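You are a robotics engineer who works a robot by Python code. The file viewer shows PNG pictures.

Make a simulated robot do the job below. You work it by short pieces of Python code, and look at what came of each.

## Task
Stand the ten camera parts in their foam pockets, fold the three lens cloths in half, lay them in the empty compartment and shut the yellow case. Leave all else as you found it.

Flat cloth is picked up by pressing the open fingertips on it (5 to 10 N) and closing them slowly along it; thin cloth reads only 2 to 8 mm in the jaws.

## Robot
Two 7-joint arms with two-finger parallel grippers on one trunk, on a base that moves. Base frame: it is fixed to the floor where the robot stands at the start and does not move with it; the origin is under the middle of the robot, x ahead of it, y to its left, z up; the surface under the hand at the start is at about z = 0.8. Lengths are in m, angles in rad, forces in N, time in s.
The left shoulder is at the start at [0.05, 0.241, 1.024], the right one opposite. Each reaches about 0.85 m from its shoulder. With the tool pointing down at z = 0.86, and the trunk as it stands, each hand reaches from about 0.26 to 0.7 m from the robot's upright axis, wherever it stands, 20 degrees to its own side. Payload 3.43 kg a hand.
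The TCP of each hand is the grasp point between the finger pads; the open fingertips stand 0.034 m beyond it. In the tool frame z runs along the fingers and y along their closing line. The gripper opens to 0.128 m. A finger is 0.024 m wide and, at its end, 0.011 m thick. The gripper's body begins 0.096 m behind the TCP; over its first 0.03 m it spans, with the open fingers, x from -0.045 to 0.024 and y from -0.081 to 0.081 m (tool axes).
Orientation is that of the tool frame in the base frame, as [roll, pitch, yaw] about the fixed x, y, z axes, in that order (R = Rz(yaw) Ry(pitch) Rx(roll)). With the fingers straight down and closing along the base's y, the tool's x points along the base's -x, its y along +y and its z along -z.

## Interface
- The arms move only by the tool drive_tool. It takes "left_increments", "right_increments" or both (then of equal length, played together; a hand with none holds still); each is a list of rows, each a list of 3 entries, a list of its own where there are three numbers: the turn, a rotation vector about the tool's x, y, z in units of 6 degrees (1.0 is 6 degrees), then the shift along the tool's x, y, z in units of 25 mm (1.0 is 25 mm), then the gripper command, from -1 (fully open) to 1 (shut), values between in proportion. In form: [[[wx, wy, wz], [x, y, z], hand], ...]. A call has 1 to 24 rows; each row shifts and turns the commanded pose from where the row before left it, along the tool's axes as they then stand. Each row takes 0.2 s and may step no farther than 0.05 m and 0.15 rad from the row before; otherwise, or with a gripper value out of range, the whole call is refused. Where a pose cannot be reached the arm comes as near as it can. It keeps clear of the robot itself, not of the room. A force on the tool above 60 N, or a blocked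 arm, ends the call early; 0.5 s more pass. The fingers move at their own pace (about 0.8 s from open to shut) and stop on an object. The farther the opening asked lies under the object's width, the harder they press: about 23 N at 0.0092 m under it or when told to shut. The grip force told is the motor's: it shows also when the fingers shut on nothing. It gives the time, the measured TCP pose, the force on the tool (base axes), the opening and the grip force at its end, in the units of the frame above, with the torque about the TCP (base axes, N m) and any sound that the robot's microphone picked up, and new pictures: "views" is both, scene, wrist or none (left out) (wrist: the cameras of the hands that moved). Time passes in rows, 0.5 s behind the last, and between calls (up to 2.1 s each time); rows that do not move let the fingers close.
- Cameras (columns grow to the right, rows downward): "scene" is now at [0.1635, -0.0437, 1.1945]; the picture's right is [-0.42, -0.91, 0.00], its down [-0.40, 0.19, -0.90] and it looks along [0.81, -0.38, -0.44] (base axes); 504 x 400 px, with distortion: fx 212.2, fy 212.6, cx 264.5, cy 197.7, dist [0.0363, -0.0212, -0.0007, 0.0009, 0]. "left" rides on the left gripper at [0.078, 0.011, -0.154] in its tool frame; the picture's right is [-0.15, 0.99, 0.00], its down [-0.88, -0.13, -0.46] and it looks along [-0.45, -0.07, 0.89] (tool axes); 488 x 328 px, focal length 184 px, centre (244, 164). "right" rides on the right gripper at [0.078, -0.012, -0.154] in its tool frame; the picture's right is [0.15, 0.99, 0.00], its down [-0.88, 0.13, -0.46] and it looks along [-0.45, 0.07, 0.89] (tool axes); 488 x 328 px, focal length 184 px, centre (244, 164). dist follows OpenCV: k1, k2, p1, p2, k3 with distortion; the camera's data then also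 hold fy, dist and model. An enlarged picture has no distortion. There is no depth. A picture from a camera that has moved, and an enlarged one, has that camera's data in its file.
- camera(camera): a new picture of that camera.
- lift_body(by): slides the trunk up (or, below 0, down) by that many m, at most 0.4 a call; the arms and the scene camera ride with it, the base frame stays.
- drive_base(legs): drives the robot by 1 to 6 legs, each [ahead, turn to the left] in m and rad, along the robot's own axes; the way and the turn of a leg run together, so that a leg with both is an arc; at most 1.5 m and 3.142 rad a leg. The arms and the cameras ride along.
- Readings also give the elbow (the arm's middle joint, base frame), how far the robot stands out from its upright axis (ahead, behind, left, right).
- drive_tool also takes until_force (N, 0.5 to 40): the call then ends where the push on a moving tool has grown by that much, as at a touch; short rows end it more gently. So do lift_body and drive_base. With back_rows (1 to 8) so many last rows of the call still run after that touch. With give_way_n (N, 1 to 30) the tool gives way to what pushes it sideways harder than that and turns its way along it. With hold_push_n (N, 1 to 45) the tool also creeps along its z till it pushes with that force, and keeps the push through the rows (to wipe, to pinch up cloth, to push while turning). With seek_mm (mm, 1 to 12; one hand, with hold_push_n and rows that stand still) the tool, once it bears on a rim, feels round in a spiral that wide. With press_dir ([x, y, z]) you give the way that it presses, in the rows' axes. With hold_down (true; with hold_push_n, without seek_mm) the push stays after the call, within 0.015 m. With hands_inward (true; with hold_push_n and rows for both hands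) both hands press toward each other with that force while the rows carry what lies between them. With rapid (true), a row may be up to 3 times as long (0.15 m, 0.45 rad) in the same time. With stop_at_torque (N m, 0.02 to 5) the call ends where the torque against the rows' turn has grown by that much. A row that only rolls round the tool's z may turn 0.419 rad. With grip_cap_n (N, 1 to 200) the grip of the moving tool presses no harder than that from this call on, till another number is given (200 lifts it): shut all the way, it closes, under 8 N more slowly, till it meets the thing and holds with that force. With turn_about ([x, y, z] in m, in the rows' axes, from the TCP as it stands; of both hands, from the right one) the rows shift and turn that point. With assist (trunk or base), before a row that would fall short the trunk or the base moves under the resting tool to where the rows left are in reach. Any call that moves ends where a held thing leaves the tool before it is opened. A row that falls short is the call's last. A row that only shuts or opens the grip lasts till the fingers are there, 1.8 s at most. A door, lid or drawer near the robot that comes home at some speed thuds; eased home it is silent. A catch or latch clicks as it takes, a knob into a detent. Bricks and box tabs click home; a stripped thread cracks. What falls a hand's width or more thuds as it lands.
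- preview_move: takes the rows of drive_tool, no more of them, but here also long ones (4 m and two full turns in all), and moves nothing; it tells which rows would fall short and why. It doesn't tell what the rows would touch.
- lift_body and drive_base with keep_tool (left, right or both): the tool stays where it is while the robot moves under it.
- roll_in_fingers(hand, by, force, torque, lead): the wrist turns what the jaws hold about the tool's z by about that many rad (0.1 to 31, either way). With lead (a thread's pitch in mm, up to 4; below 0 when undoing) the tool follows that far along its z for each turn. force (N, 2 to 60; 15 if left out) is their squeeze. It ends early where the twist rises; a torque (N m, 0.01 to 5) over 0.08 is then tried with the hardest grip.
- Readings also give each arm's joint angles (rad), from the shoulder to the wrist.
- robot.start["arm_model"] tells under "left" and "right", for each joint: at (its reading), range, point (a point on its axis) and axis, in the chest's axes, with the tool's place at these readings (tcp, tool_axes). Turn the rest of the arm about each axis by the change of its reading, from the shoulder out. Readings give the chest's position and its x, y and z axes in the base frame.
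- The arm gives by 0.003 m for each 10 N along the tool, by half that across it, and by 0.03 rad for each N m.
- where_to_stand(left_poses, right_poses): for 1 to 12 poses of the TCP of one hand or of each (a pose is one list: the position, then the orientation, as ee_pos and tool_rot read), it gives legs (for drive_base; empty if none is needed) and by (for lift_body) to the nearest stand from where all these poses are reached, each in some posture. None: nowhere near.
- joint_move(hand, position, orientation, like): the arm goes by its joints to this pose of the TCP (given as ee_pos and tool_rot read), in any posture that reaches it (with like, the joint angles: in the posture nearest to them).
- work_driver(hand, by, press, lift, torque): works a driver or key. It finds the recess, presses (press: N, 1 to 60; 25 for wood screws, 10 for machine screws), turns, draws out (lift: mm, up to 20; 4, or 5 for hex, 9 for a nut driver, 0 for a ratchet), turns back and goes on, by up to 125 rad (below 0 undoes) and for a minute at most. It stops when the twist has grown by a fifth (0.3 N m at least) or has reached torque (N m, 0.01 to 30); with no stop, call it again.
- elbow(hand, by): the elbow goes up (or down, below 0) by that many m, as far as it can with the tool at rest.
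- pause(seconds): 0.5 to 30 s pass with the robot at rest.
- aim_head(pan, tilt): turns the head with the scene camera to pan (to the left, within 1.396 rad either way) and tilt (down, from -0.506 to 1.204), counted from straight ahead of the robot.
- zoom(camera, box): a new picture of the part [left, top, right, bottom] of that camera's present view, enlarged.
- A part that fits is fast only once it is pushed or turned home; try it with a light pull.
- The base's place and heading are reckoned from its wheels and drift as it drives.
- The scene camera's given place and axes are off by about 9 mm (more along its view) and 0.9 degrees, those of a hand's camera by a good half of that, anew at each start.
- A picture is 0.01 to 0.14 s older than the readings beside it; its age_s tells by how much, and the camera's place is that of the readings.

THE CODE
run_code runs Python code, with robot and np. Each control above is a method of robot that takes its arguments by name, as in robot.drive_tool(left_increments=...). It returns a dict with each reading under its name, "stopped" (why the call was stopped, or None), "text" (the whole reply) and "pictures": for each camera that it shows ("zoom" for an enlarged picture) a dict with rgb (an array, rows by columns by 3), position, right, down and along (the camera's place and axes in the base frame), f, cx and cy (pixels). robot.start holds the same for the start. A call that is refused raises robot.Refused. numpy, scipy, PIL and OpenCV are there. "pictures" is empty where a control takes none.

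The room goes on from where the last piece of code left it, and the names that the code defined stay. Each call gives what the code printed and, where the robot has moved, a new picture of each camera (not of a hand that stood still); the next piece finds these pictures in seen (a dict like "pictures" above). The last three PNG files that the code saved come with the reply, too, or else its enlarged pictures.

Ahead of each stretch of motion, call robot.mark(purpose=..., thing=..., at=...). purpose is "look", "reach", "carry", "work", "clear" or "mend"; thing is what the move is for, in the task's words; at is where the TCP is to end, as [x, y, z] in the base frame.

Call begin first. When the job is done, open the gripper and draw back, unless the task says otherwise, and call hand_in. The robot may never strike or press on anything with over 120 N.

Request:
begin()

```text
The code runs in /workdir/runs/start0.
time: 0.0
left_ee_pos: [0.4402, 0.0083, 1.1437]
left_tool_rot: [-3.142, -0.002, -3.138]
left_force: [0.0, 0.0, 0.0]
left_moment: [0.0, 0.0, 0.0]
left_width: 0.1281
left_gripper_force: 0.0
left_joint angles: [2.525, -0.082, -2.108, 0.799, 2.634, -1.892, 0.787]
left_elbow: [0.236, 0.199, 1.269]
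right_ee_pos: [0.3899, -0.3218, 1.1825]
right_tool_rot: [3.14, 0.003, 3.14]
right_force: [0.0, 0.0, 0.0]
right_moment: [0.0, 0.0, 0.0]
right_width: 0.1281
right_gripper_force: 0.0
right_joint angles: [-0.272, 2.559, 0.717, 1.197, 2.45, -2.009, 0.351]
right_elbow: [0.136, -0.401, 1.276]
trunk travel left (down, up): [-0.195, 0.206]
robot x, y, heading: [-0.0019, 0.0024, -0.001]
stands out: [0.49, 0.28, 0.3, 0.47]
chest position: [-0.0, -0.0, 1.0237]
chest axes: [[1.0, 0.0, 0.0], [0.0, 1.0, 0.0], [0.0, 0.0, 1.0]]
head pan, tilt: [-0.438, 0.456]
at 0 s; pictures: scene, right, left
```

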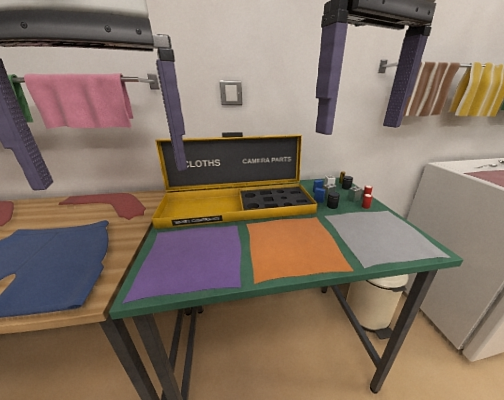

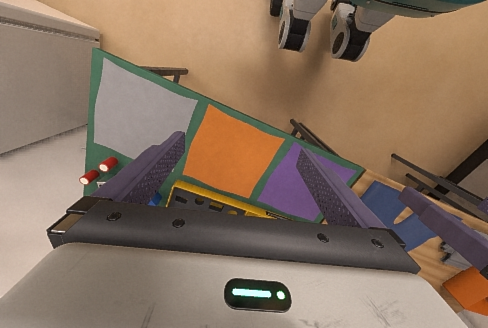

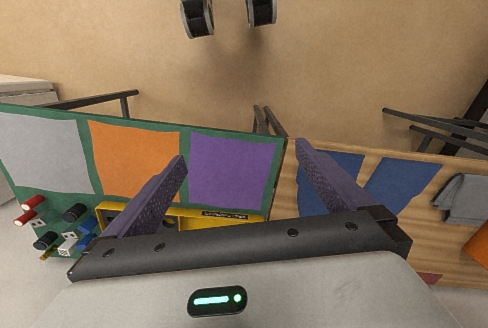

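```python
import json
print(robot.start.keys())
print(robot.start['arm_model'])
for k,p in robot.start['pictures'].items():
    print(k,{a:(b if a!='rgb' else b.shape) for a,b in p.items()})
from PIL import Image
def save(p,name):
    Image.fromarray(p['rgb']).save(name)
r=robot.zoom(camera='scene',box=[140,120,400,260]); save(r['pictures']['zoom'],'a.png')
print({a:(b if a!='rgb' else b.shape) for a,b in r['pictures']['zoom'].items()})
r=robot.zoom(camera='scene',box=[300,160,390,220]); save(r['pictures']['zoom'],'b.png')
r=robot.zoom(camera='scene',box=[230,170,320,230]); save(r['pictures']['zoom'],'c.png')
print(r['text'])
```

```text
dict_keys(['stopped', 'text', 'time', 'left_ee_pos', 'left_tool_rot', 'left_force', 'left_moment', 'left_width', 'left_gripper_force', 'left_joint angles', 'left_elbow', 'right_ee_pos', 'right_tool_rot', 'right_force', 'right_moment', 'right_width', 'right_gripper_force', 'right_joint angles', 'right_elbow', 'trunk travel left (down, up)', 'robot x, y, heading', 'stands out', 'chest position', 'chest axes', 'head pan, tilt', 'pictures', 'arm_model'])
{'left': {'at': [2.52602, -0.08238, -2.10888, 0.79884, 2.63457, -1.89211, 0.78784], 'range': [[-1.15192, 2.96706], [-0.40143, 2.56563], [-2.56563, 2.56563], [0.03491, 2.51327], [-2.86234, 2.86234], [-2.00713, 2.00713], [-3.00197, 3.00197]], 'point': [[0.05, 0.1767, 0.0], [0.05, 0.2411, 0.0], [0.1035, 0.2335, 0.0757], [0.2359, 0.1986, 0.2452], [0.3034, 0.1449, 0.2919], [0.4405, 0.0081, 0.356], [0.4404, 0.0082, 0.301]], 'axis': [[0.0, -1.0, 0.0], [-0.8165, 0.0, 0.5774], [-0.5754, 0.0822, -0.8137], [0.7254, 0.5107, -0.4614], [-0.672, 0.6706, -0.3142], [-0.7065, -0.7077, 0.0004], [0.0014, -0.0008, 1.0]], 'slides': [False, False, False, False, False, False, False], 'tcp': [0.4402, 0.0083, 0.12],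 'tool_axes': [[-1.0, -0.0033, 0.0014], [-0.0033, 1.0, 0.0009], [-0.0014, 0.0008, -1.0]]}, 'right': {'at': [-0.27227, 2.55848, 0.71663, 1.19677, 2.45009, -2.0094, 0.35099], 'range': [[-1.15192, 2.96706], [-0.40143, 2.56563], [-2.56563, 2.56563], [0.03491, 2.51327], [-2.86234, 2.86234], [-2.00713, 2.00713], [-3.00197, 3.00197]], 'point': [[0.05, -0.1768, 0.0], [0.05, -0.2412, 0.0], [0.0709, -0.2924, 0.0748], [0.1361, -0.4009, 0.2521], [0.2157, -0.3855, 0.3072], [0.3888, -0.3224, 0.3948], [0.3891, -0.3223, 0.3398]], 'axis': [[0.0, -1.0, 0.0], [-0.9631, 0.0, 0.269], [0.2245, -0.5507, 0.804], [-0.5209, 0.6294, 0.5766], [0.8487, 0.3092, 0.4291], [0.3427, -0.9394, -0.0008], [0.0043, 0.0024, -1.0]], 'slides': [False, False, False, False, False, False, False], 'tcp': [0.3899, -0.3218, 0.1588], 'tool_axes': [[-1.0, 0.0013, -0.0043], [0.0013, 1.0, 0.0024], [0.0043, 0.0024, -1.0]]}}
scene {'position': array([ 0.1635, -0.0437,  1.1945]), 'right': array([-0.4235, -0.9059,  0.    ]), 'down': array([-0.3992,  0.1866, -0.8977]), 'along': array([ 0.8132, -0.3802, -0.4406]), 'f': 212.2, 'cx': 264.5, 'cy': 197.7, 'fy': 212.6, 'dist': array([ 0.0363, -0.0212, -0.0007,  0.0009,  0.    ]), 'model': 'radial', 'age_s': 0.044, 'rgb': (400, 504, 3)}
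right {'position': array([ 0.312 , -0.333 ,  1.3356]), 'right': array([-0.1454,  0.9894,  0.0013]), 'down': array([0.8791, 0.1286, 0.4589]), 'along': array([ 0.4538,  0.0678, -0.8885]), 'f': 183.6, 'cx': 244.0, 'cy': 164.0, 'age_s': 0.039, 'rgb': (328, 488, 3)}
left {'position': array([0.3625, 0.0189, 1.2978]), 'right': array([ 1.427e-01,  9.898e-01, -2.000e-04]), 'down': array([ 0.8821, -0.127 ,  0.4536]), 'along': array([ 0.4489, -0.0649, -0.8912]), 'f': 183.6, 'cx': 244.0, 'cy': 164.0, 'age_s': 0.048, 'rgb': (328, 488, 3)}
{'position': array([ 0.1635, -0.0437,  1.1945]), 'right': array([-0.4235, -0.9059,  0.    ]), 'down': array([-0.3992,  0.1866, -0.8977]), 'along': array([ 0.8132, -0.3802, -0.4406]), 'f': 415.8, 'cx': 241.9, 'cy': 212.5, 'age_s': 0.044, 'rgb': (396, 504, 3)}
5.61 times; it has an f, cx and cy of its own
at 0 s; pictures: a.png, b.png, c.png
```

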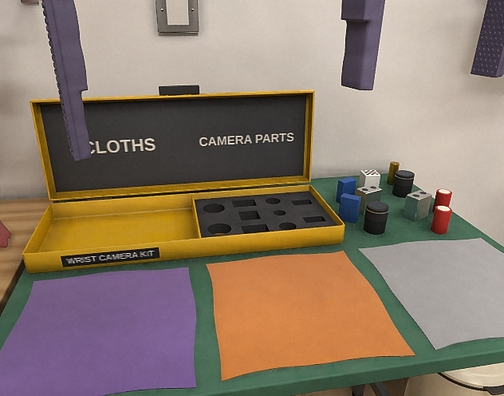

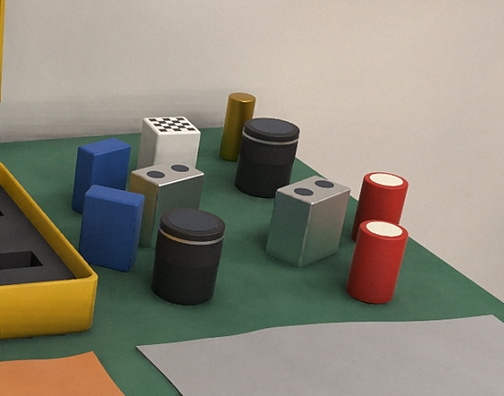

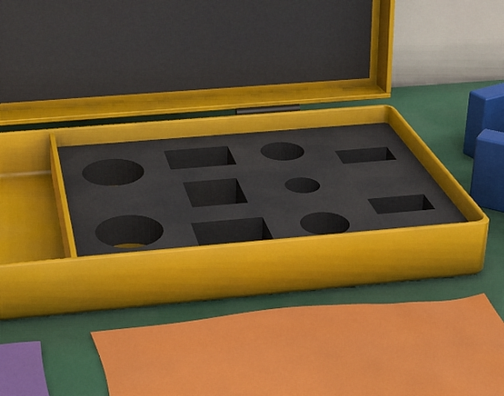

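```python
import cv2
from scipy.spatial.transform import Rotation as Rot
np.set_printoptions(precision=4,suppress=True,linewidth=150)
def ray(p,u,v):
    x=(u-p['cx'])/p['f']; y=(v-p['cy'])/p.get('fy',p['f'])
    if 'dist' in p and p['dist'] is not None:
        K=np.array([[p['f'],0,p['cx']],[0,p.get('fy',p['f']),p['cy']],[0,0,1.]])
        x,y=cv2.undistortPoints(np.array([[[u,v]]],float),K,np.array(p['dist'],float))[0,0]
    d=np.array(p['along'])+x*np.array(p['right'])+y*np.array(p['down'])
    return np.array(p['position']),d/np.linalg.norm(d)
def onz(p,u,v,z):
    o,d=ray(p,u,v); return o+d*(z-o[2])/d[2]
def proj(p,P):
    d=np.asarray(P,float)-p['position']
    x=d@p['right']/(d@p['along']); y=d@p['down']/(d@p['along'])
    if 'dist' in p and p['dist'] is not None:
        k1,k2,p1,p2,k3=p['dist']; r2=x*x+y*y; s=1+k1*r2+k2*r2**2+k3*r2**3
        x,y=x*s+2*p1*x*y+p2*(r2+2*x*x), y*s+p1*(r2+2*y*y)+2*p2*x*y
    return np.stack([p['cx']+p['f']*x,p['cy']+p.get('fy',p['f'])*y],-1)
def tri(obs):
    A=np.zeros((3,3));b=np.zeros(3);L=[]
    for p,u,v in obs:
        o,d=ray(p,u,v);M=np.eye(3)-np.outer(d,d);A+=M;b+=M@o;L.append((o,M))
    X=np.linalg.solve(A,b)
    return X,[round(float(np.linalg.norm(M@(X-o))),4) for o,M in L]
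def zoom(cam,box,name=None,up=1):
    p=robot.zoom(camera=cam,box=[int(b) for b in box])['pictures']['zoom']
    if name:
        im=Image.fromarray(p['rgb'])
        if up!=1: im=im.resize((im.width*up,im.height*up),Image.BICUBIC)
        im.save(name)
    return p
S0=robot.start['pictures']
zl=zoom('left',[0,90,300,290],'a.png',2)
zr=zoom('right',[70,40,370,240],'b.png',2)
zs=zoom('scene',[100,120,480,330],'c.png',2)
for p in (zl,zr,zs): print(p['f'],p['cx'],p['cy'],p['rgb'].shape)
```

```text
298.7 396.9 121.7 (328, 488, 3)
298.7 283.0 203.0 (328, 488, 3)
284.8 218.1 161.6 (396, 504, 3)
at 0 s; pictures: a.png, b.png, c.png
```

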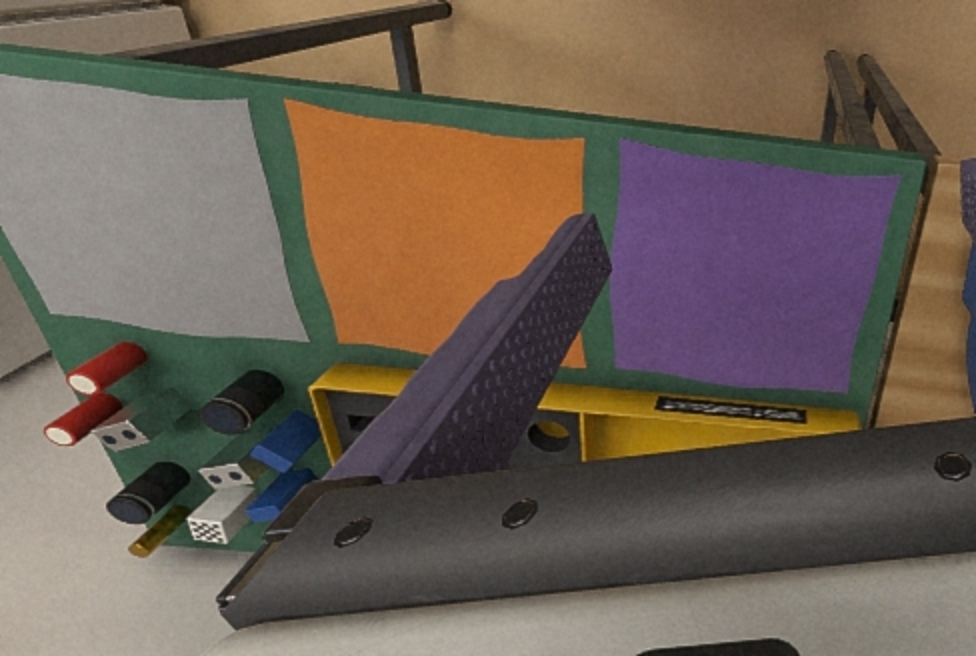

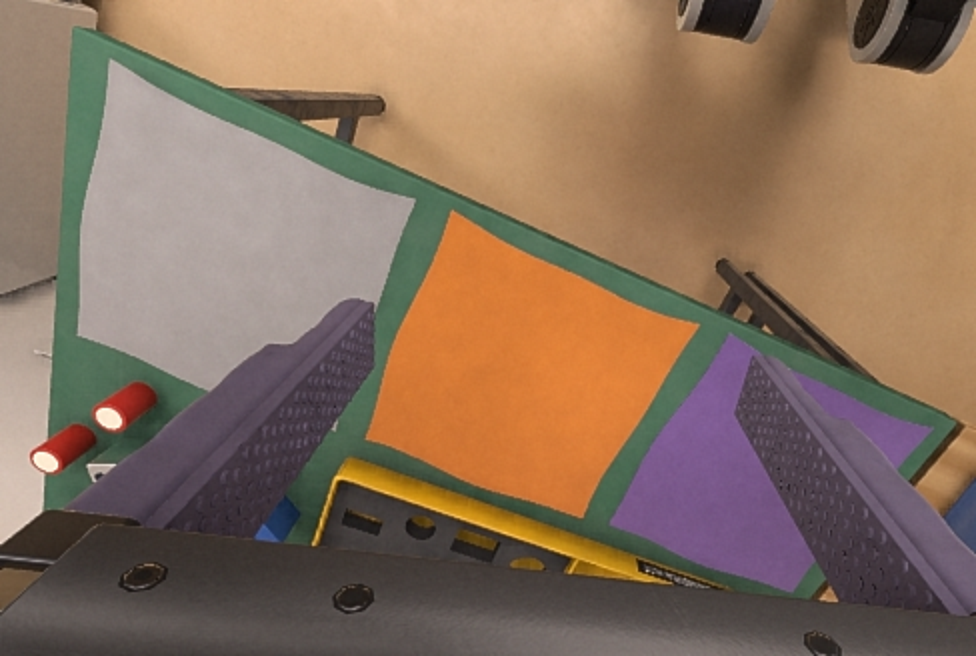

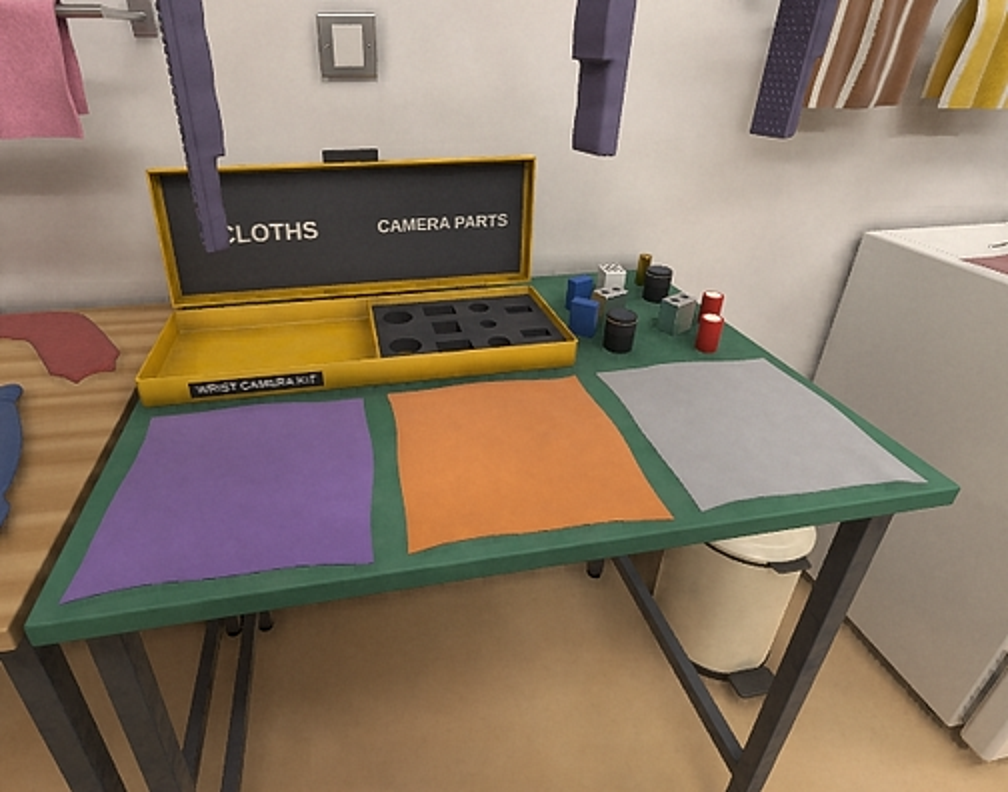

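```python
def T(**k):
    cams={'l':zl,'r':zr,'s':zs}
    return tri([(cams[c],u/2,v/2) for c,(u,v) in k.items()])
pts=dict(
 pNL=dict(l=(901,177),r=(933,428),s=(61,603)),
 pNR=dict(l=(622,139),r=(730,334),s=(373,562)),
 pFL=dict(l=(848,391),r=(793,592),s=(151,417)),
 pFR=dict(l=(615,367),r=(611,524),s=(363,399)),
 oNL=dict(l=(584,138),r=(699,324),s=(410,553)),
 oNR=dict(l=(285,99),r=(453,210),s=(673,518)),
 oFL=dict(l=(585,369),r=(583,517),s=(388,395)),
 oFR=dict(l=(339,343),r=(366,439),s=(578,377)),
 gNL=dict(l=(247,99),r=(415,199),s=(702,511)),
 gNR=dict(r=(111,59),s=(927,482)),
 gFL=dict(l=(309,341),s=(597,373)),
 gFR=dict(l=(50,314),r=(78,335),s=(763,359)),
 tNL=dict(l=(925,162),r=(952,421),s=(26,627)),
 tNR=dict(r=(74,28),s=(959,488)),
 red1=dict(l=(82,384),r=(109,418),s=(711,317)),
 red2=dict(l=(59,435),r=(46,461),s=(713,295)),
 caseFR=dict(l=(310,387),r=(335,477),s=(577,341)),
 chk=dict(l=(206,530),s=(612,267)),
 gold=dict(l=(138,549),s=(644,256)),
)
for k,v in pts.items(): print(k,*T(**v))
```

```text
pNL [0.5589 0.088  0.8022] [0.0029, 0.0043, 0.0052]
pNR [ 0.4911 -0.1456  0.8024] [0.0025, 0.006, 0.0069]
pFL [0.7959 0.0182 0.8026] [0.0036, 0.0044, 0.0077]
pFR [ 0.7273 -0.2171  0.8036] [0.0039, 0.0048, 0.0078]
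oNL [ 0.4856 -0.1773  0.8031] [0.0024, 0.0063, 0.0072]
oNR [ 0.4182 -0.4115  0.8042] [0.0018, 0.0086, 0.0089]
oFL [ 0.7254 -0.2492  0.8016] [0.0042, 0.0059, 0.0081]
oFR [ 0.6582 -0.488   0.8022] [0.0024, 0.0063, 0.0076]
gNL [ 0.4141 -0.4442  0.8027] [0.0016, 0.0086, 0.0091]
gNR [ 0.3455 -0.6761  0.8053] [0.0101, 0.0101]
gFL [ 0.6398 -0.4945  0.8213] [0.0035, 0.0035]
gFR [ 0.5848 -0.7533  0.803 ] [0.0021, 0.0106, 0.0122]
tNL [0.5513 0.1107 0.7956] [0.0025, 0.0052, 0.0066]
tNR [ 0.3289 -0.7019  0.8015] [0.0104, 0.0104]
red1 [ 0.6406 -0.7032  0.8522] [0.0023, 0.011, 0.0132]
red2 [ 0.6987 -0.7736  0.8503] [0.0027, 0.0106, 0.0132]
caseFR [ 0.6855 -0.5067  0.8371] [0.0031, 0.008, 0.0109]
chk [ 0.8153 -0.6587  0.879 ] [0.0034, 0.0034]
gold [ 0.8261 -0.7353  0.8838] [0.0049, 0.0049]
at 0 s; pictures: none, as the robot has not moved
```

```python
a=zoom('right',[240,0,488,166],'a.png',2)
b=zoom('scene',[145,122,315,232],'b.png',2)
c=zoom('left',[150,0,330,140],'c.png',2)
ang=np.arctan2(*( (T(**pts['pNL'])[0]-T(**pts['gNR'])[0])[[1,0]]))-np.pi/2
print(ang)
for nm,(u,v) in dict(w1=(292,45),w2=(348,55)).items(): print(nm,onz(S0['right'],u,v,0.05))
for nm,(u,v) in dict(w1=(197,36),w2=(262,24),legL=(256,106),legL2=(266,107),legR=(136,93)).items(): print(nm,onz(S0['left'],u,v,0.03))
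```

```text
-0.27221535865756463
w1 [ 0.145  -0.0694  0.05  ]
w2 [0.1453 0.2785 0.05  ]
w1 [ 0.1498 -0.2223  0.03  ]
w2 [0.1476 0.1511 0.03  ]
legL [0.5826 0.0678 0.03  ]
legL2 [0.5985 0.1333 0.03  ]
legR [ 0.3908 -0.692   0.03  ]
at 0 s; pictures: a.png, b.png, c.png
```

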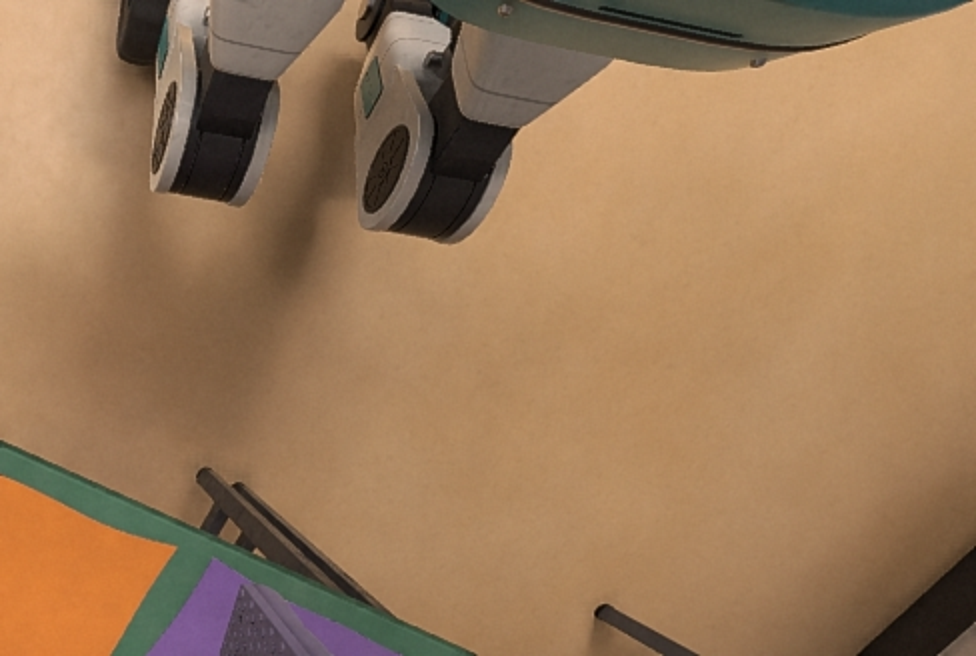

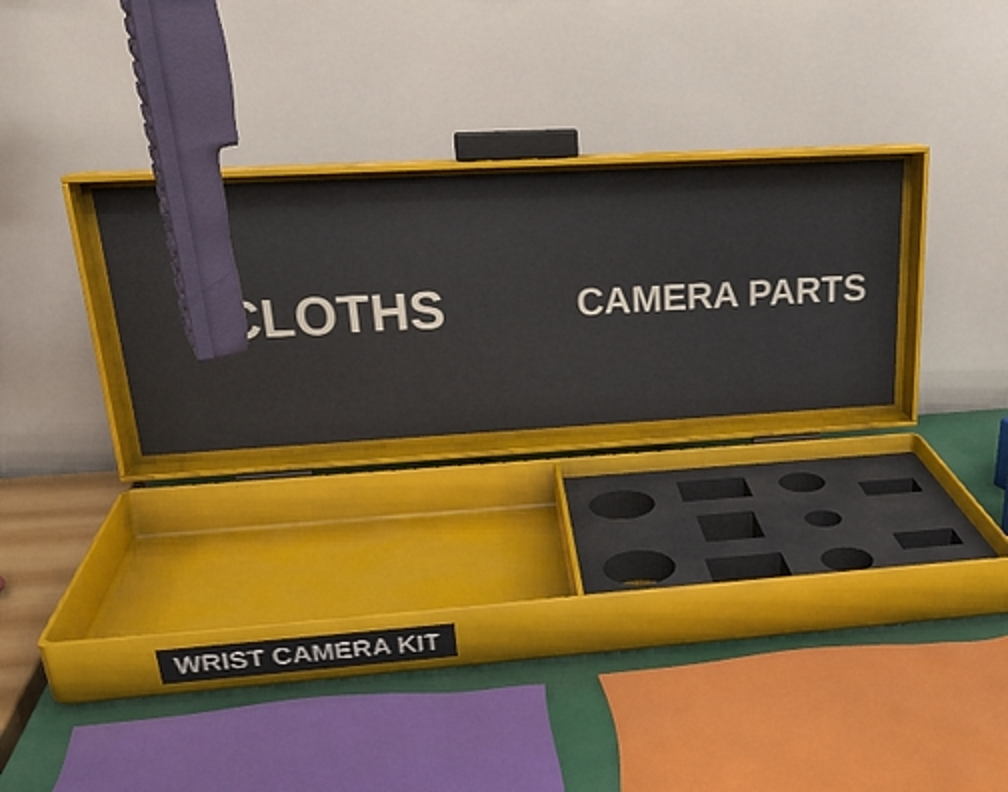

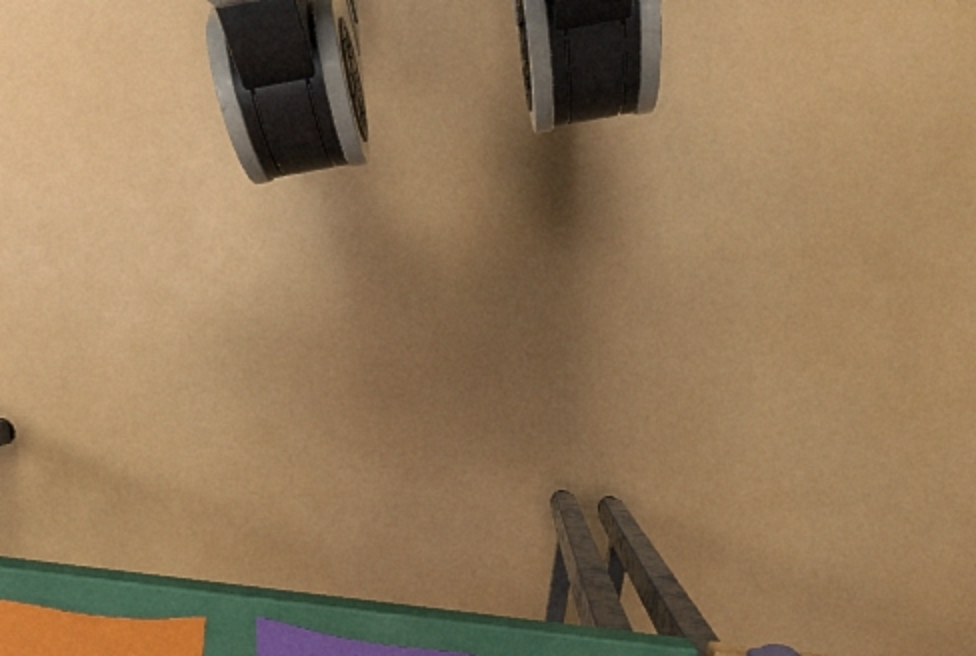

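```python
print('knee',tri([(c,300/2,178/2),(a,200/2,203/2)]),tri([(c,595/2,122/2),(a,410/2,240/2)]))
for z in (0.6,0.7,0.8,0.9): print('belly',onz(a,710/2,70/2,z))
th=-0.272; O=np.array([0.551,0.111,0]); RT=Rot.from_euler('z',th).as_matrix()
def tf(P): return (np.asarray(P)-O)@RT
def ft(P): return np.asarray(P)@RT.T+O
zc=zoom('scene',[230,170,320,230]); zp=zoom('scene',[300,160,390,220])
print('cloth corners by scene alone')
for k,v in pts.items():
    if k[0] in 'pogt': print(k,tf(onz(zs,v['s'][0]/2,v['s'][1]/2,0.802)), tf(onz(zl,v['l'][0]/2,v['l'][1]/2,0.802)) if 'l' in v else '', tf(onz(zr,v['r'][0]/2,v['r'][1]/2,0.802)) if 'r' in v else '')
pk=dict(lensF=(113,171),lensN=(129,231),silF=(200,157),chk=(215,192),silN=(232,232),redF=(282,151),gold=(302,185),redN=(324,223),bluF=(366,155),bluN=(401,204))
for k,(u,v) in pk.items(): print(k,tf(onz(zc,u,v,0.83)))
for k,(u,v) in dict(blu1=(108,265),blu2=(100,208),lens1=(184,288),lens2=(264,184),sil2=(306,252),red1=(372,292),gold=(237,157)).items(): print(k,tf(onz(zp,u,v,0.80)))
for k,(u,v) in dict(FL=(42,642),BL=(124,491),BR=(917,435),div=(582,596),divB=(558,465)).items(): print(k,tf(onz(b,u/2,v/2,0.837)))
for k,(u,v) in dict(TL=(63,180),TR=(929,148),BL=(120,478),BR=(917,422),latch=(516,130)).items():
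    o,d=ray(b,u/2,v/2); o=tf(o); d=d@RT
    print(k,[ (o+d*(uu-o[0])/d[0]) for uu in (0.46,0.49,0.52)])
```

```text
knee (array([ 0.2179, -0.1411,  0.4037]), [0.0028, 0.0028]) (array([0.2122, 0.1183, 0.37  ]), [0.0003, 0.0003])
belly [0.0854 0.2048 0.6   ]
belly [0.1162 0.1317 0.7   ]
belly [0.147  0.0586 0.8   ]
belly [ 0.1778 -0.0145  0.9   ]
cloth corners by scene alone
pNL [ 0.0157 -0.0138  0.802 ] [ 0.0162 -0.0218  0.802 ] [ 0.0113 -0.025   0.802 ]
pNR [ 0.0149 -0.2569  0.802 ] [ 0.013  -0.2656  0.802 ] [ 0.0076 -0.2686  0.802 ]
pFL [ 0.2661 -0.0143  0.802 ] [ 0.261  -0.0271  0.802 ] [ 0.2597 -0.0288  0.802 ]
pFR [ 0.2631 -0.2611  0.802 ] [ 0.2605 -0.2731  0.802 ] [ 0.2561 -0.273   0.802 ]
oNL [ 0.0192 -0.2889  0.802 ] [ 0.0163 -0.2978  0.802 ] [ 0.0108 -0.3004  0.802 ]
oNR [ 0.0192 -0.533   0.802 ] [ 0.0144 -0.5428  0.802 ] [ 0.0067 -0.5452  0.802 ]
oFL [ 0.2669 -0.2922  0.802 ] [ 0.2672 -0.3041  0.802 ] [ 0.26   -0.3058  0.802 ]
oFR [ 0.2685 -0.5418  0.802 ] [ 0.2657 -0.5515  0.802 ] [ 0.2596 -0.553   0.802 ]
gNL [ 0.0229 -0.5644  0.802 ] [ 0.0185 -0.5741  0.802 ] [ 0.0113 -0.5777  0.802 ]
gNR [ 0.022  -0.8084  0.802 ]  [ 0.0073 -0.8233  0.802 ]
gFL [ 0.274  -0.5706  0.802 ] [ 0.2671 -0.5812  0.802 ] 
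gFR [ 0.2714 -0.8131  0.802 ] [ 0.2661 -0.8281  0.802 ] [ 0.2587 -0.8322  0.802 ]
tNL [-0.0021  0.0036  0.802 ] [-0.0001 -0.004   0.802 ] [-0.0031 -0.0127  0.802 ]
tNR [ 0.0094 -0.8316  0.802 ]  [-0.0027 -0.8506  0.802 ]
gold [ 0.6964 -0.8584  0.802 ] [ 0.6279 -0.8707  0.802 ] 
lensF [ 0.4321 -0.3226  0.83  ]
lensN [ 0.3409 -0.3233  0.83  ]
silF [ 0.4453 -0.3876  0.83  ]
chk [ 0.3872 -0.3881  0.83  ]
silN [ 0.3287 -0.3885  0.83  ]
redF [ 0.4457 -0.4491  0.83  ]
gold [ 0.3879 -0.4497  0.83  ]
redN [ 0.3309 -0.45    0.83  ]
bluF [ 0.4287 -0.5081  0.83  ]
bluN [ 0.3488 -0.5082  0.83  ]
blu1 [ 0.3866 -0.5967  0.8   ]
blu2 [ 0.4804 -0.6288  0.8   ]
lens1 [ 0.3453 -0.6347  0.8   ]
lens2 [ 0.5032 -0.7799  0.8   ]
sil2 [ 0.3825 -0.7471  0.8   ]
red1 [ 0.3188 -0.7589  0.8   ]
gold [ 0.5615 -0.7865  0.8   ]
FL [0.2965 0.0021 0.837 ]
BL [0.4909 0.0055 0.837 ]
BR [ 0.4979 -0.5485  0.837 ]
div [ 0.2986 -0.286   0.837 ]
divB [ 0.4864 -0.2836  0.837 ]
TL [array([ 0.46  , -0.0089,  1.0476]), array([0.49  , 0.0004, 1.042 ]), array([0.52  , 0.0097, 1.0365])]
TR [array([ 0.46  , -0.528 ,  1.0507]), array([ 0.49  , -0.5384,  1.0452]), array([ 0.52  , -0.5488,  1.0398])]
BL [array([ 0.46  , -0.0036,  0.8596]), array([0.49  , 0.0059, 0.847 ]), array([0.52  , 0.0153, 0.8343])]
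BR [array([ 0.46  , -0.5343,  0.8632]), array([ 0.49  , -0.5449,  0.8507]), array([ 0.52  , -0.5556,  0.8381])]
latch [array([ 0.46  , -0.269 ,  1.0686]), array([ 0.49  , -0.2696,  1.0639]), array([ 0.52  , -0.2702,  1.0591])]
at 0 s; pictures: 011_zoom.png, 012_zoom.png
```

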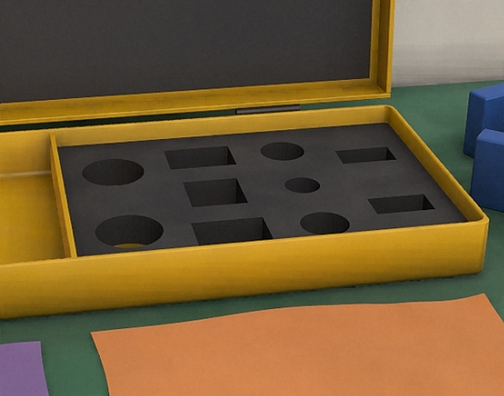

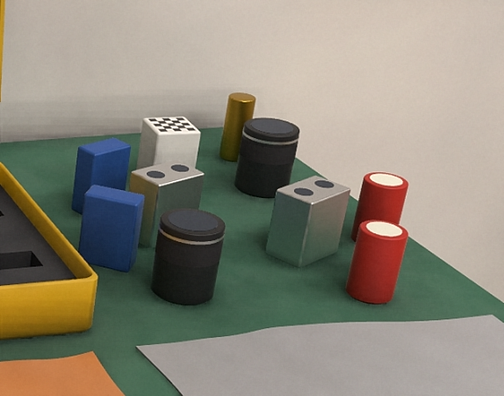

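```python
zl2=zoom('left',[5,180,115,270],'a.png',2)
for (u,v,nm) in [(0.55,-0.79,'gold'),(0.445,-0.39,'silF'),(0.33,-0.32,'lensN')]:
  for tilt in (0,15,25,35):
    # would-be pose relative to a robot at u=-0.2,v=-0.42
    P=np.array([u+0.2,v+0.42,0.86])
    R=Rot.from_euler('y',-np.radians(tilt))*Rot.from_euler('xyz',[np.pi,0,np.pi])
    r=robot.where_to_stand(right_poses=[list(P)+list(R.as_euler('xyz'))])
    print(nm,tilt,r['text'][:200])
```

```text
gold 0 legs: [[0.0, -0.321], [0.2372, 0.0], [0.0, 0.321]]
by: 0.0
gold 15 legs: [[0.225, 0.0]]
by: 0.0
gold 25 legs: [[0.15, 0.0]]
by: 0.0
gold 35 legs: [[0.0, -0.785], [0.1061, 0.0], [0.0, 0.785]]
by: 0.0
silF 0 legs: [[0.0, 0.464], [0.1677, 0.0], [0.0, -0.464]]
by: 0.0
silF 15 legs: [[0.15, 0.0]]
by: 0.0
silF 25 legs: [[0.0, 0.785], [0.1061, 0.0], [0.0, -0.785]]
by: 0.0
silF 35 legs: [[0.075, 0.0]]
by: 0.0
lensN 0 legs: [[0.0, 0.785], [0.1061, 0.0], [0.0, -0.785]]
by: 0.0
lensN 15 legs: [[0.075, 0.0]]
by: 0.0
lensN 25 legs: [[0.075, 0.0]]
by: 0.0
lensN 35 legs: []
by: 0.0
at 0 s; pictures: scene, a.png
```

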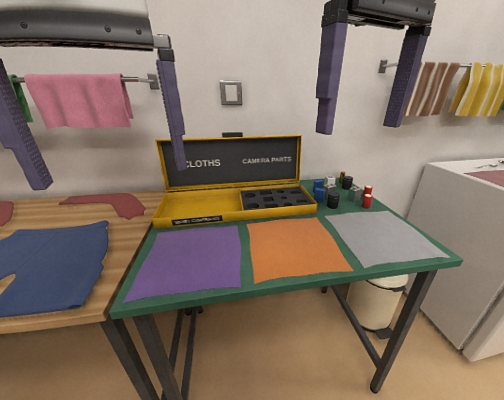

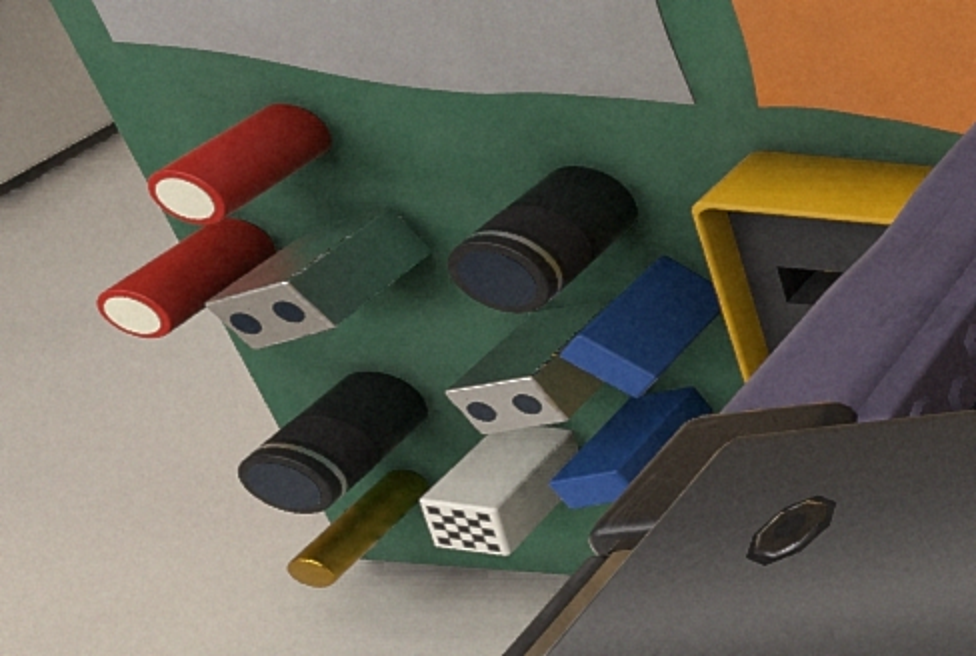

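```python
from scipy.optimize import least_squares
AM=robot.start['arm_model']
def fk(hand,q,full=False):
    m=AM[hand]; R=np.eye(3); t=np.zeros(3); P=[]
    for i in range(7):
        p=np.array(m['point'][i]); ax=np.array(m['axis'][i]); ax=ax/np.linalg.norm(ax)
        P.append(R@p+t)
        Ri=Rot.from_rotvec(ax*(q[i]-m['at'][i])).as_matrix()
        t=R@(p-Ri@p)+t; R=R@Ri
    A=np.array(m['tool_axes']).T
    out=(R@np.array(m['tcp'])+t, R@A)
    return out+(np.array(P),) if full else out
print(fk('right',robot.start['right_joint angles']))
def ik(hand,P,R,q0,marg=0.03):
    rg=np.array(AM[hand]['range']); lo=rg[:,0]+marg; hi=rg[:,1]-marg
    def f(q):
        p,r=fk(hand,q)
        return np.r_[p-P,0.3*Rot.from_matrix(r@R.T).as_rotvec(),1e-4*(q-q0)]
    s=least_squares(f,np.clip(q0,lo+1e-6,hi-1e-6),bounds=(lo,hi))
    return s.x,np.linalg.norm(s.fun[:6])
robot.mark(purpose='look',thing='room between trunk and table',at=list(robot.start['right_ee_pos']))
r=robot.aim_head(pan=-0.438,tilt=1.15)
ph=r['pictures']['scene']; print({k:v for k,v in ph.items() if k!='rgb'})
Image.fromarray(ph['rgb']).resize((1008,800),Image.BICUBIC).save('a.png')
```

```text
(array([ 0.3899, -0.3215,  0.1589]), array([[-1.    ,  0.0008,  0.005 ],
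       [ 0.0008,  1.    ,  0.0019],
       [-0.005 ,  0.0019, -1.    ]]))
{'position': array([ 0.1287, -0.0274,  1.1338]), 'right': array([-0.4235, -0.9059,  0.    ]), 'down': array([-0.8267,  0.3865, -0.4088]), 'along': array([ 0.3703, -0.1731, -0.9126]), 'f': 212.2, 'cx': 264.5, 'cy': 197.7, 'fy': 212.6, 'dist': array([ 0.0363, -0.0212, -0.0007,  0.0009,  0.    ]), 'model': 'radial', 'age_s': 0.037}
at 1 s; pictures: scene, a.png
```

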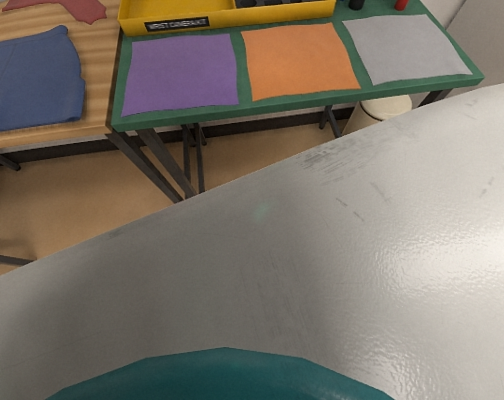

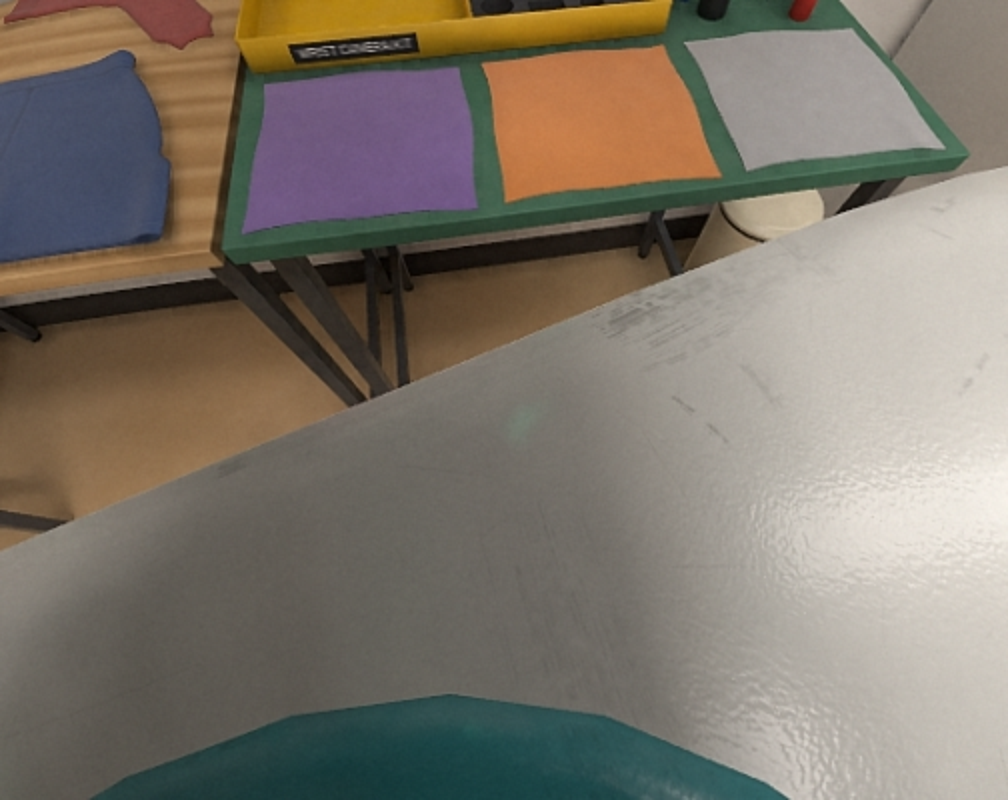

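```python
sil=[(440,0),(480,25),(560,45),(640,62),(710,70),(790,62),(860,40),(930,15),(976,0)]
for z in (0.78,0.85,0.92):
    print(z,[tuple(np.round(onz(a,u/2,v/2,z)[:2],3)) for u,v in sil])
print([onz(ph,u/2,v/2,1.08) for u,v in [(0,550),(400,388),(700,268),(1008,165)]])
zl3=zoom('left',[5,180,115,270])
# part tops from left + scene
tops=dict(red1=((186,198),(384,229)),red2=((133,314),(385,180)),lens1=((497,276),(191,222)),lens2=((283,483),(270,128)),gold=((312,572),(240,96)),chk=((465,527),(171,124)),sil1=((505,405),(167,174)),sil2=((270,315),(313,187)),blu1=((608,368),(113,193)),blu2=((595,484),(104,145)))
for k,(pl,ps) in tops.items():
    X,e=tri([(zl2,pl[0]/2,pl[1]/2),(zp,*ps)])
    print(k,tf(X),e,tf(onz(zl2,pl[0]/2,pl[1]/2,0.857)),tf(onz(zp,*ps,0.857)))
for k,c4 in dict(sil2=[(207,302),(291,283),(337,325),(252,349)],sil1=[(446,391),(528,376),(570,419),(483,434)],chk=[(420,499),(497,509),(510,556),(433,548)],blu1=[(561,354),(579,337),(657,377),(637,399)],blu2=[(552,485),(570,508),(620,500)]).items():
    Q=np.array([tf(onz(zl2,u/2,v/2,0.857))[:2] for u,v in c4]); E=np.diff(np.r_[Q,Q[:1]],axis=0)
    print(k,[(round(np.linalg.norm(e),4),round(np.degrees(np.arctan2(e[1],e[0])))) for e in E])
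```

```text
0.78 [(np.float64(0.134), np.float64(-0.104)), (np.float64(0.141), np.float64(-0.076)), (np.float64(0.143), np.float64(-0.024)), (np.float64(0.143), np.float64(0.029)), (np.float64(0.141), np.float64(0.073)), (np.float64(0.13), np.float64(0.119)), (np.float64(0.114), np.float64(0.155)), (np.float64(0.097), np.float64(0.188)), (np.float64(0.087), np.float64(0.21))]
0.85 [(np.float64(0.156), np.float64(-0.133)), (np.float64(0.163), np.float64(-0.108)), (np.float64(0.164), np.float64(-0.063)), (np.float64(0.165), np.float64(-0.017)), (np.float64(0.162), np.float64(0.022)), (np.float64(0.153), np.float64(0.062)), (np.float64(0.139), np.float64(0.093)), (np.float64(0.124), np.float64(0.122)), (np.float64(0.116), np.float64(0.142))]
0.92 [(np.float64(0.179), np.float64(-0.162)), (np.float64(0.184), np.float64(-0.141)), (np.float64(0.186), np.float64(-0.102)), (np.float64(0.186), np.float64(-0.063)), (np.float64(0.184), np.float64(-0.029)), (np.float64(0.176), np.float64(0.005)), (np.float64(0.164), np.float64(0.032)), (np.float64(0.152), np.float64(0.057)), (np.float64(0.144), np.float64(0.073))]
[array([0.159 , 0.0284, 1.08  ]), array([ 0.1592, -0.0218,  1.08  ]), array([ 0.1591, -0.0716,  1.08  ]), array([ 0.1551, -0.1355,  1.08  ])]
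red1 [ 0.2826 -0.7308  0.8698] [0.0035, 0.0035] [ 0.2986 -0.7547  0.857 ] [ 0.3017 -0.7434  0.857 ]
red2 [ 0.349  -0.7744  0.8724] [0.0038, 0.0038] [ 0.371  -0.8045  0.857 ] [ 0.3751 -0.7918  0.857 ]
lens1 [ 0.304  -0.6118  0.8746] [0.0043, 0.0043] [ 0.3271 -0.6382  0.857 ] [ 0.3322 -0.6249  0.857 ]
lens2 [ 0.4411 -0.74    0.8785] [0.0046, 0.0046] [ 0.4772 -0.7794  0.857 ] [ 0.4843 -0.7642  0.857 ]
gold [ 0.4984 -0.7447  0.8827] [0.0037, 0.0037] [ 0.5438 -0.7892  0.857 ] [ 0.5585 -0.7779  0.857 ]
chk [ 0.4686 -0.6745  0.8746] [0.0036, 0.0036] [ 0.4988 -0.7027  0.857 ] [ 0.5054 -0.6915  0.857 ]
sil1 [ 0.385  -0.6336  0.8721] [0.0044, 0.0044] [ 0.4088 -0.6583  0.857 ] [ 0.4107 -0.6444  0.857 ]
sil2 [ 0.34   -0.7149  0.8748] [0.0031, 0.0031] [ 0.3638 -0.7447  0.857 ] [ 0.372  -0.7348  0.857 ]
blu1 [ 0.3521 -0.5798  0.8755] [0.0039, 0.0039] [ 0.3782 -0.6049  0.857 ] [ 0.3852 -0.593   0.857 ]
blu2 [ 0.4249 -0.6024  0.8789] [0.0031, 0.0031] [ 0.4587 -0.6314  0.857 ] [ 0.4715 -0.6218  0.857 ]
sil2 [(np.float64(0.0439), 112), (np.float64(0.0259), 25), (np.float64(0.0476), -65), (np.float64(0.0287), -162)]
sil1 [(np.float64(0.0427), 110), (np.float64(0.0286), 23), (np.float64(0.0458), -70), (np.float64(0.0283), -163)]
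chk [(np.float64(0.0348), 86), (np.float64(0.0354), -6), (np.float64(0.036), -92), (np.float64(0.0369), 172)]
blu1 [(np.float64(0.0161), 137), (np.float64(0.0355), 53), (np.float64(0.0201), -39), (np.float64(0.0366), -133)]
blu2 [(np.float64(0.0163), 14), (np.float64(0.0271), 110), (np.float64(0.0304), -103)]
at 1 s; pictures: 029_zoom.png
```

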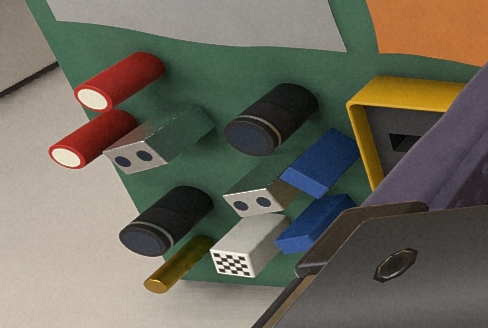

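```python
R0=Rot.from_euler('xyz',[np.pi,0,np.pi]).as_matrix()
def Rt(yaw,tilt,roll=0): # tool: fingers lean ahead by tilt; yaw of 'ahead'
    return Rot.from_euler('z',yaw).as_matrix()@Rot.from_euler('y',-tilt).as_matrix()@Rot.from_euler('x',roll).as_matrix()@R0
D=np.radians
G=dict(red1=(0.30,-0.75,0),red2=(0.373,-0.80,0),lens1=(0.33,-0.635,0),lens2=(0.48,-0.775,0),gold=(0.55,-0.785,0),chk=(0.50,-0.70,-4),sil1=(0.41,-0.655,22),sil2=(0.367,-0.74,22),blu1=(0.38,-0.60,-40),blu2=(0.463,-0.628,17),
 pLF=(0.43,-0.33,0),pLN=(0.34,-0.33,0),pSF=(0.445,-0.395,0),pSN=(0.33,-0.395,0),pRF=(0.445,-0.455,0),pBF=(0.43,-0.515,0),pBN=(0.35,-0.515,0))
qs=np.array([0.9,1.0,0.5,1.2,1.5,-1.0,0.3])
rng=np.random.default_rng(0)
def test(su,sv,h,tilt,zc=1.024,q0=None,show=False):
    Rb=Rot.from_euler('z',D(h)).as_matrix(); out={}
    q=np.array(robot.start['right_joint angles']) if q0 is None else q0
    for k,(u,v,y) in G.items():
        P=Rb.T@np.array([u-su,v-sv,0.875-zc]); R=Rb.T@Rt(D(y),D(tilt))
        W=P-0.236*R[:,2]-np.array([0.05,-0.2412,0])
        qq,e=ik('right',P,R,q)
        out[k]=(round(np.linalg.norm(W),3),round(e,3))
        if show: print(k,out[k],qq)
    return out
for su,sv,h in [(-0.2,-0.42,0),(-0.21,-0.42,15),(-0.21,-0.42,25),(-0.22,-0.40,30)]:
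    print(su,sv,h,{k:(float(a_),float(b_)) for k,(a_,b_) in test(su,sv,h,22).items()})
test(-0.21,-0.42,25,22,show=True);
```

```text
-0.2 -0.42 0 {'red1': (0.379, 0.0), 'red2': (0.462, 0.0), 'lens1': (0.399, 0.0), 'lens2': (0.558, 0.003), 'gold': (0.628, 0.059), 'chk': (0.567, 0.037), 'sil1': (0.484, 0.0), 'sil2': (0.455, 0.0), 'blu1': (0.482, 0.045), 'blu2': (0.533, 0.028), 'pLF': (0.597, 0.207), 'pLN': (0.525, 0.177), 'pSF': (0.577, 0.166), 'pSN': (0.479, 0.124), 'pRF': (0.551, 0.125), 'pBF': (0.518, 0.079), 'pBN': (0.442, 0.042)}
-0.21 -0.42 15 {'red1': (0.337, 0.0), 'red2': (0.422, 0.0), 'lens1': (0.348, 0.0), 'lens2': (0.514, 0.0), 'gold': (0.583, 0.0), 'chk': (0.519, 0.0), 'sil1': (0.436, 0.0), 'sil2': (0.413, 0.0), 'blu1': (0.429, 0.0), 'blu2': (0.483, 0.0), 'pLF': (0.543, 0.11), 'pLN': (0.473, 0.088), 'pSF': (0.522, 0.068), 'pSN': (0.426, 0.036), 'pRF': (0.497, 0.026), 'pBF': (0.464, 0.0), 'pBN': (0.388, 0.0)}
-0.21 -0.42 25 {'red1': (0.313, 0.0), 'red2': (0.399, 0.0), 'lens1': (0.313, 0.0), 'lens2': (0.486, 0.0), 'gold': (0.555, 0.0), 'chk': (0.486, 0.0), 'sil1': (0.403, 0.0), 'sil2': (0.387, 0.0), 'blu1': (0.389, 0.0), 'blu2': (0.448, 0.0), 'pLF': (0.501, 0.042), 'pLN': (0.432, 0.027), 'pSF': (0.48, 0.0), 'pSN': (0.383, 0.0), 'pRF': (0.455, 0.0), 'pBF': (0.423, 0.0), 'pBN': (0.347, 0.0)}
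-0.22 -0.4 30 {'red1': (0.323, 0.0), 'red2': (0.409, 0.0), 'lens1': (0.31, 0.0), 'lens2': (0.492, 0.0), 'gold': (0.56, 0.0), 'chk': (0.486, 0.0), 'sil1': (0.404, 0.0), 'sil2': (0.396, 0.0), 'blu1': (0.377, 0.0), 'blu2': (0.446, 0.0), 'pLF': (0.477, 0.0), 'pLN': (0.405, 0.0), 'pSF': (0.459, 0.0), 'pSN': (0.359, 0.0), 'pRF': (0.438, 0.0), 'pBF': (0.41, 0.0), 'pBN': (0.332, 0.0)}
red1 (np.float64(0.313), np.float64(0.0)) [-0.5472  1.1477  1.0849  2.1996  1.2785 -1.8716  0.6172]
red2 (np.float64(0.399), np.float64(0.0)) [-0.5349  1.2745  1.0026  1.8526  1.2566 -1.7149  0.415 ]
lens1 (np.float64(0.313), np.float64(0.0)) [-0.3549  1.6043  0.5946  2.1991  1.3994 -1.5623  1.0663]
lens2 (np.float64(0.486), np.float64(0.0)) [-0.366   1.8133  0.3328  1.4352  1.6502 -1.2044  0.4115]
gold (np.float64(0.555), np.float64(0.0)) [-0.7834  2.0821  0.4317  0.9974  2.0433 -1.0564  0.1453]
chk (np.float64(0.486), np.float64(0.0)) [-0.5827  2.0736  0.3668  1.4365  1.7962 -1.0562  0.6428]
sil1 (np.float64(0.403), np.float64(0.0)) [-0.3588  1.7087  0.4819  1.8324  1.5832 -1.2954  0.3909]
sil2 (np.float64(0.387), np.float64(0.0)) [-0.4961  1.3096  0.9278  1.9003  1.4045 -1.6555  0.1646]
blu1 (np.float64(0.389), np.float64(0.0)) [-0.4381  2.5342  0.1651  1.8954  1.9151 -1.0119  1.7663]
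blu2 (np.float64(0.448), np.float64(0.0)) [-0.5537  2.0329  0.4387  1.6271  1.7923 -1.0436  0.4424]
pLF (np.float64(0.501), np.float64(0.042)) [-1.1219  2.5356  1.1448  1.566   1.5547 -1.2476  1.3656]
pLN (np.float64(0.432), np.float64(0.027)) [-1.1219  2.5356  1.234   1.808   1.5207 -1.3727  1.6081]
pSF (np.float64(0.48), np.float64(0.0)) [-1.1113  2.535   1.0853  1.4681  1.5992 -1.2786  1.2574]
pSN (np.float64(0.383), np.float64(0.0)) [-0.864   2.5356  0.9205  1.9174  1.6549 -1.2148  1.612 ]
pRF (np.float64(0.455), np.float64(0.0)) [-0.8219  2.5192  0.6538  1.5937  1.8141 -1.0313  1.1762]
pBF (np.float64(0.423), np.float64(0.0)) [-0.6725  2.377   0.5187  1.7451  1.7744 -1.0037  1.1413]
pBN (np.float64(0.347), np.float64(0.0)) [-0.5699  2.2475  0.576   2.065   1.6304 -1.1279  1.3821]
at 1 s; pictures: none, as the robot has not moved
```

```python
from scipy.spatial.transform import Slerp
ST=dict(r)   # latest readings
print([k for k in r.keys()])
def upd(r):
    global ST
    ST.update({k:v for k,v in r.items()})
    return r
def pose(h,s=None):
    s=ST if s is None else s
    return np.array(s[h+'_ee_pos'],float),Rot.from_euler('xyz',s[h+'_tool_rot']).as_matrix()
def gcmd(w): return float(np.clip(1-2*w/0.128,-1,1))
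def rows_from(p0,R0_,seq):
    rows=[];p,R=p0,R0_
    for P,Q,g in seq:
        rows.append([list(map(float,Rot.from_matrix(R.T@Q).as_rotvec()/D(6))),list(map(float,R.T@(P-p)/0.025)),float(g)])
        p,R=np.asarray(P,float),Q
    return rows
def prev(h,seq):
    rows=rows_from(*pose(h),seq)
    return robot.preview_move(**{h+'_increments':rows})
def virt(su,sv,h,dz=0):
    Rb=Rot.from_euler('z',D(h)).as_matrix()
    return lambda u,v,z,y,t:(Rb.T@np.array([u-su,v-sv,z-dz]),Rb.T@Rt(D(y),D(t)),-1)
for stand in [(-0.21,-0.42,25,0),(-0.21,-0.42,25,0.1),(-0.21,-0.38,30,0.1)]:
    V=virt(*stand)
    seq=[V(u,v,0.875,y,22) for k,(u,v,y) in G.items()]
    print(stand,prev('right',seq)['text'])
```

```text
['stopped', 'text', 'time', 'left_ee_pos', 'left_tool_rot', 'left_force', 'left_moment', 'left_width', 'left_gripper_force', 'left_joint angles', 'left_elbow', 'right_ee_pos', 'right_tool_rot', 'right_force', 'right_moment', 'right_width', 'right_gripper_force', 'right_joint angles', 'right_elbow', 'trunk travel left (down, up)', 'robot x, y, heading', 'stands out', 'chest position', 'chest axes', 'head pan, tilt', 'pictures']
(-0.21, -0.42, 25, 0) right hand would fall short: row 11, 12, 13 (row 11: joint 1, 2 at its end (1 is at the shoulder); short by 0.043 m and 0.035 rad; another posture of the arm reaches the last pose; with assist the robot looks for a place from which the rows are in reach)
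(-0.21, -0.42, 25, 0.1) every row is in reach
(-0.21, -0.38, 30, 0.1) every row is in reach
at 1 s; pictures: scene
```

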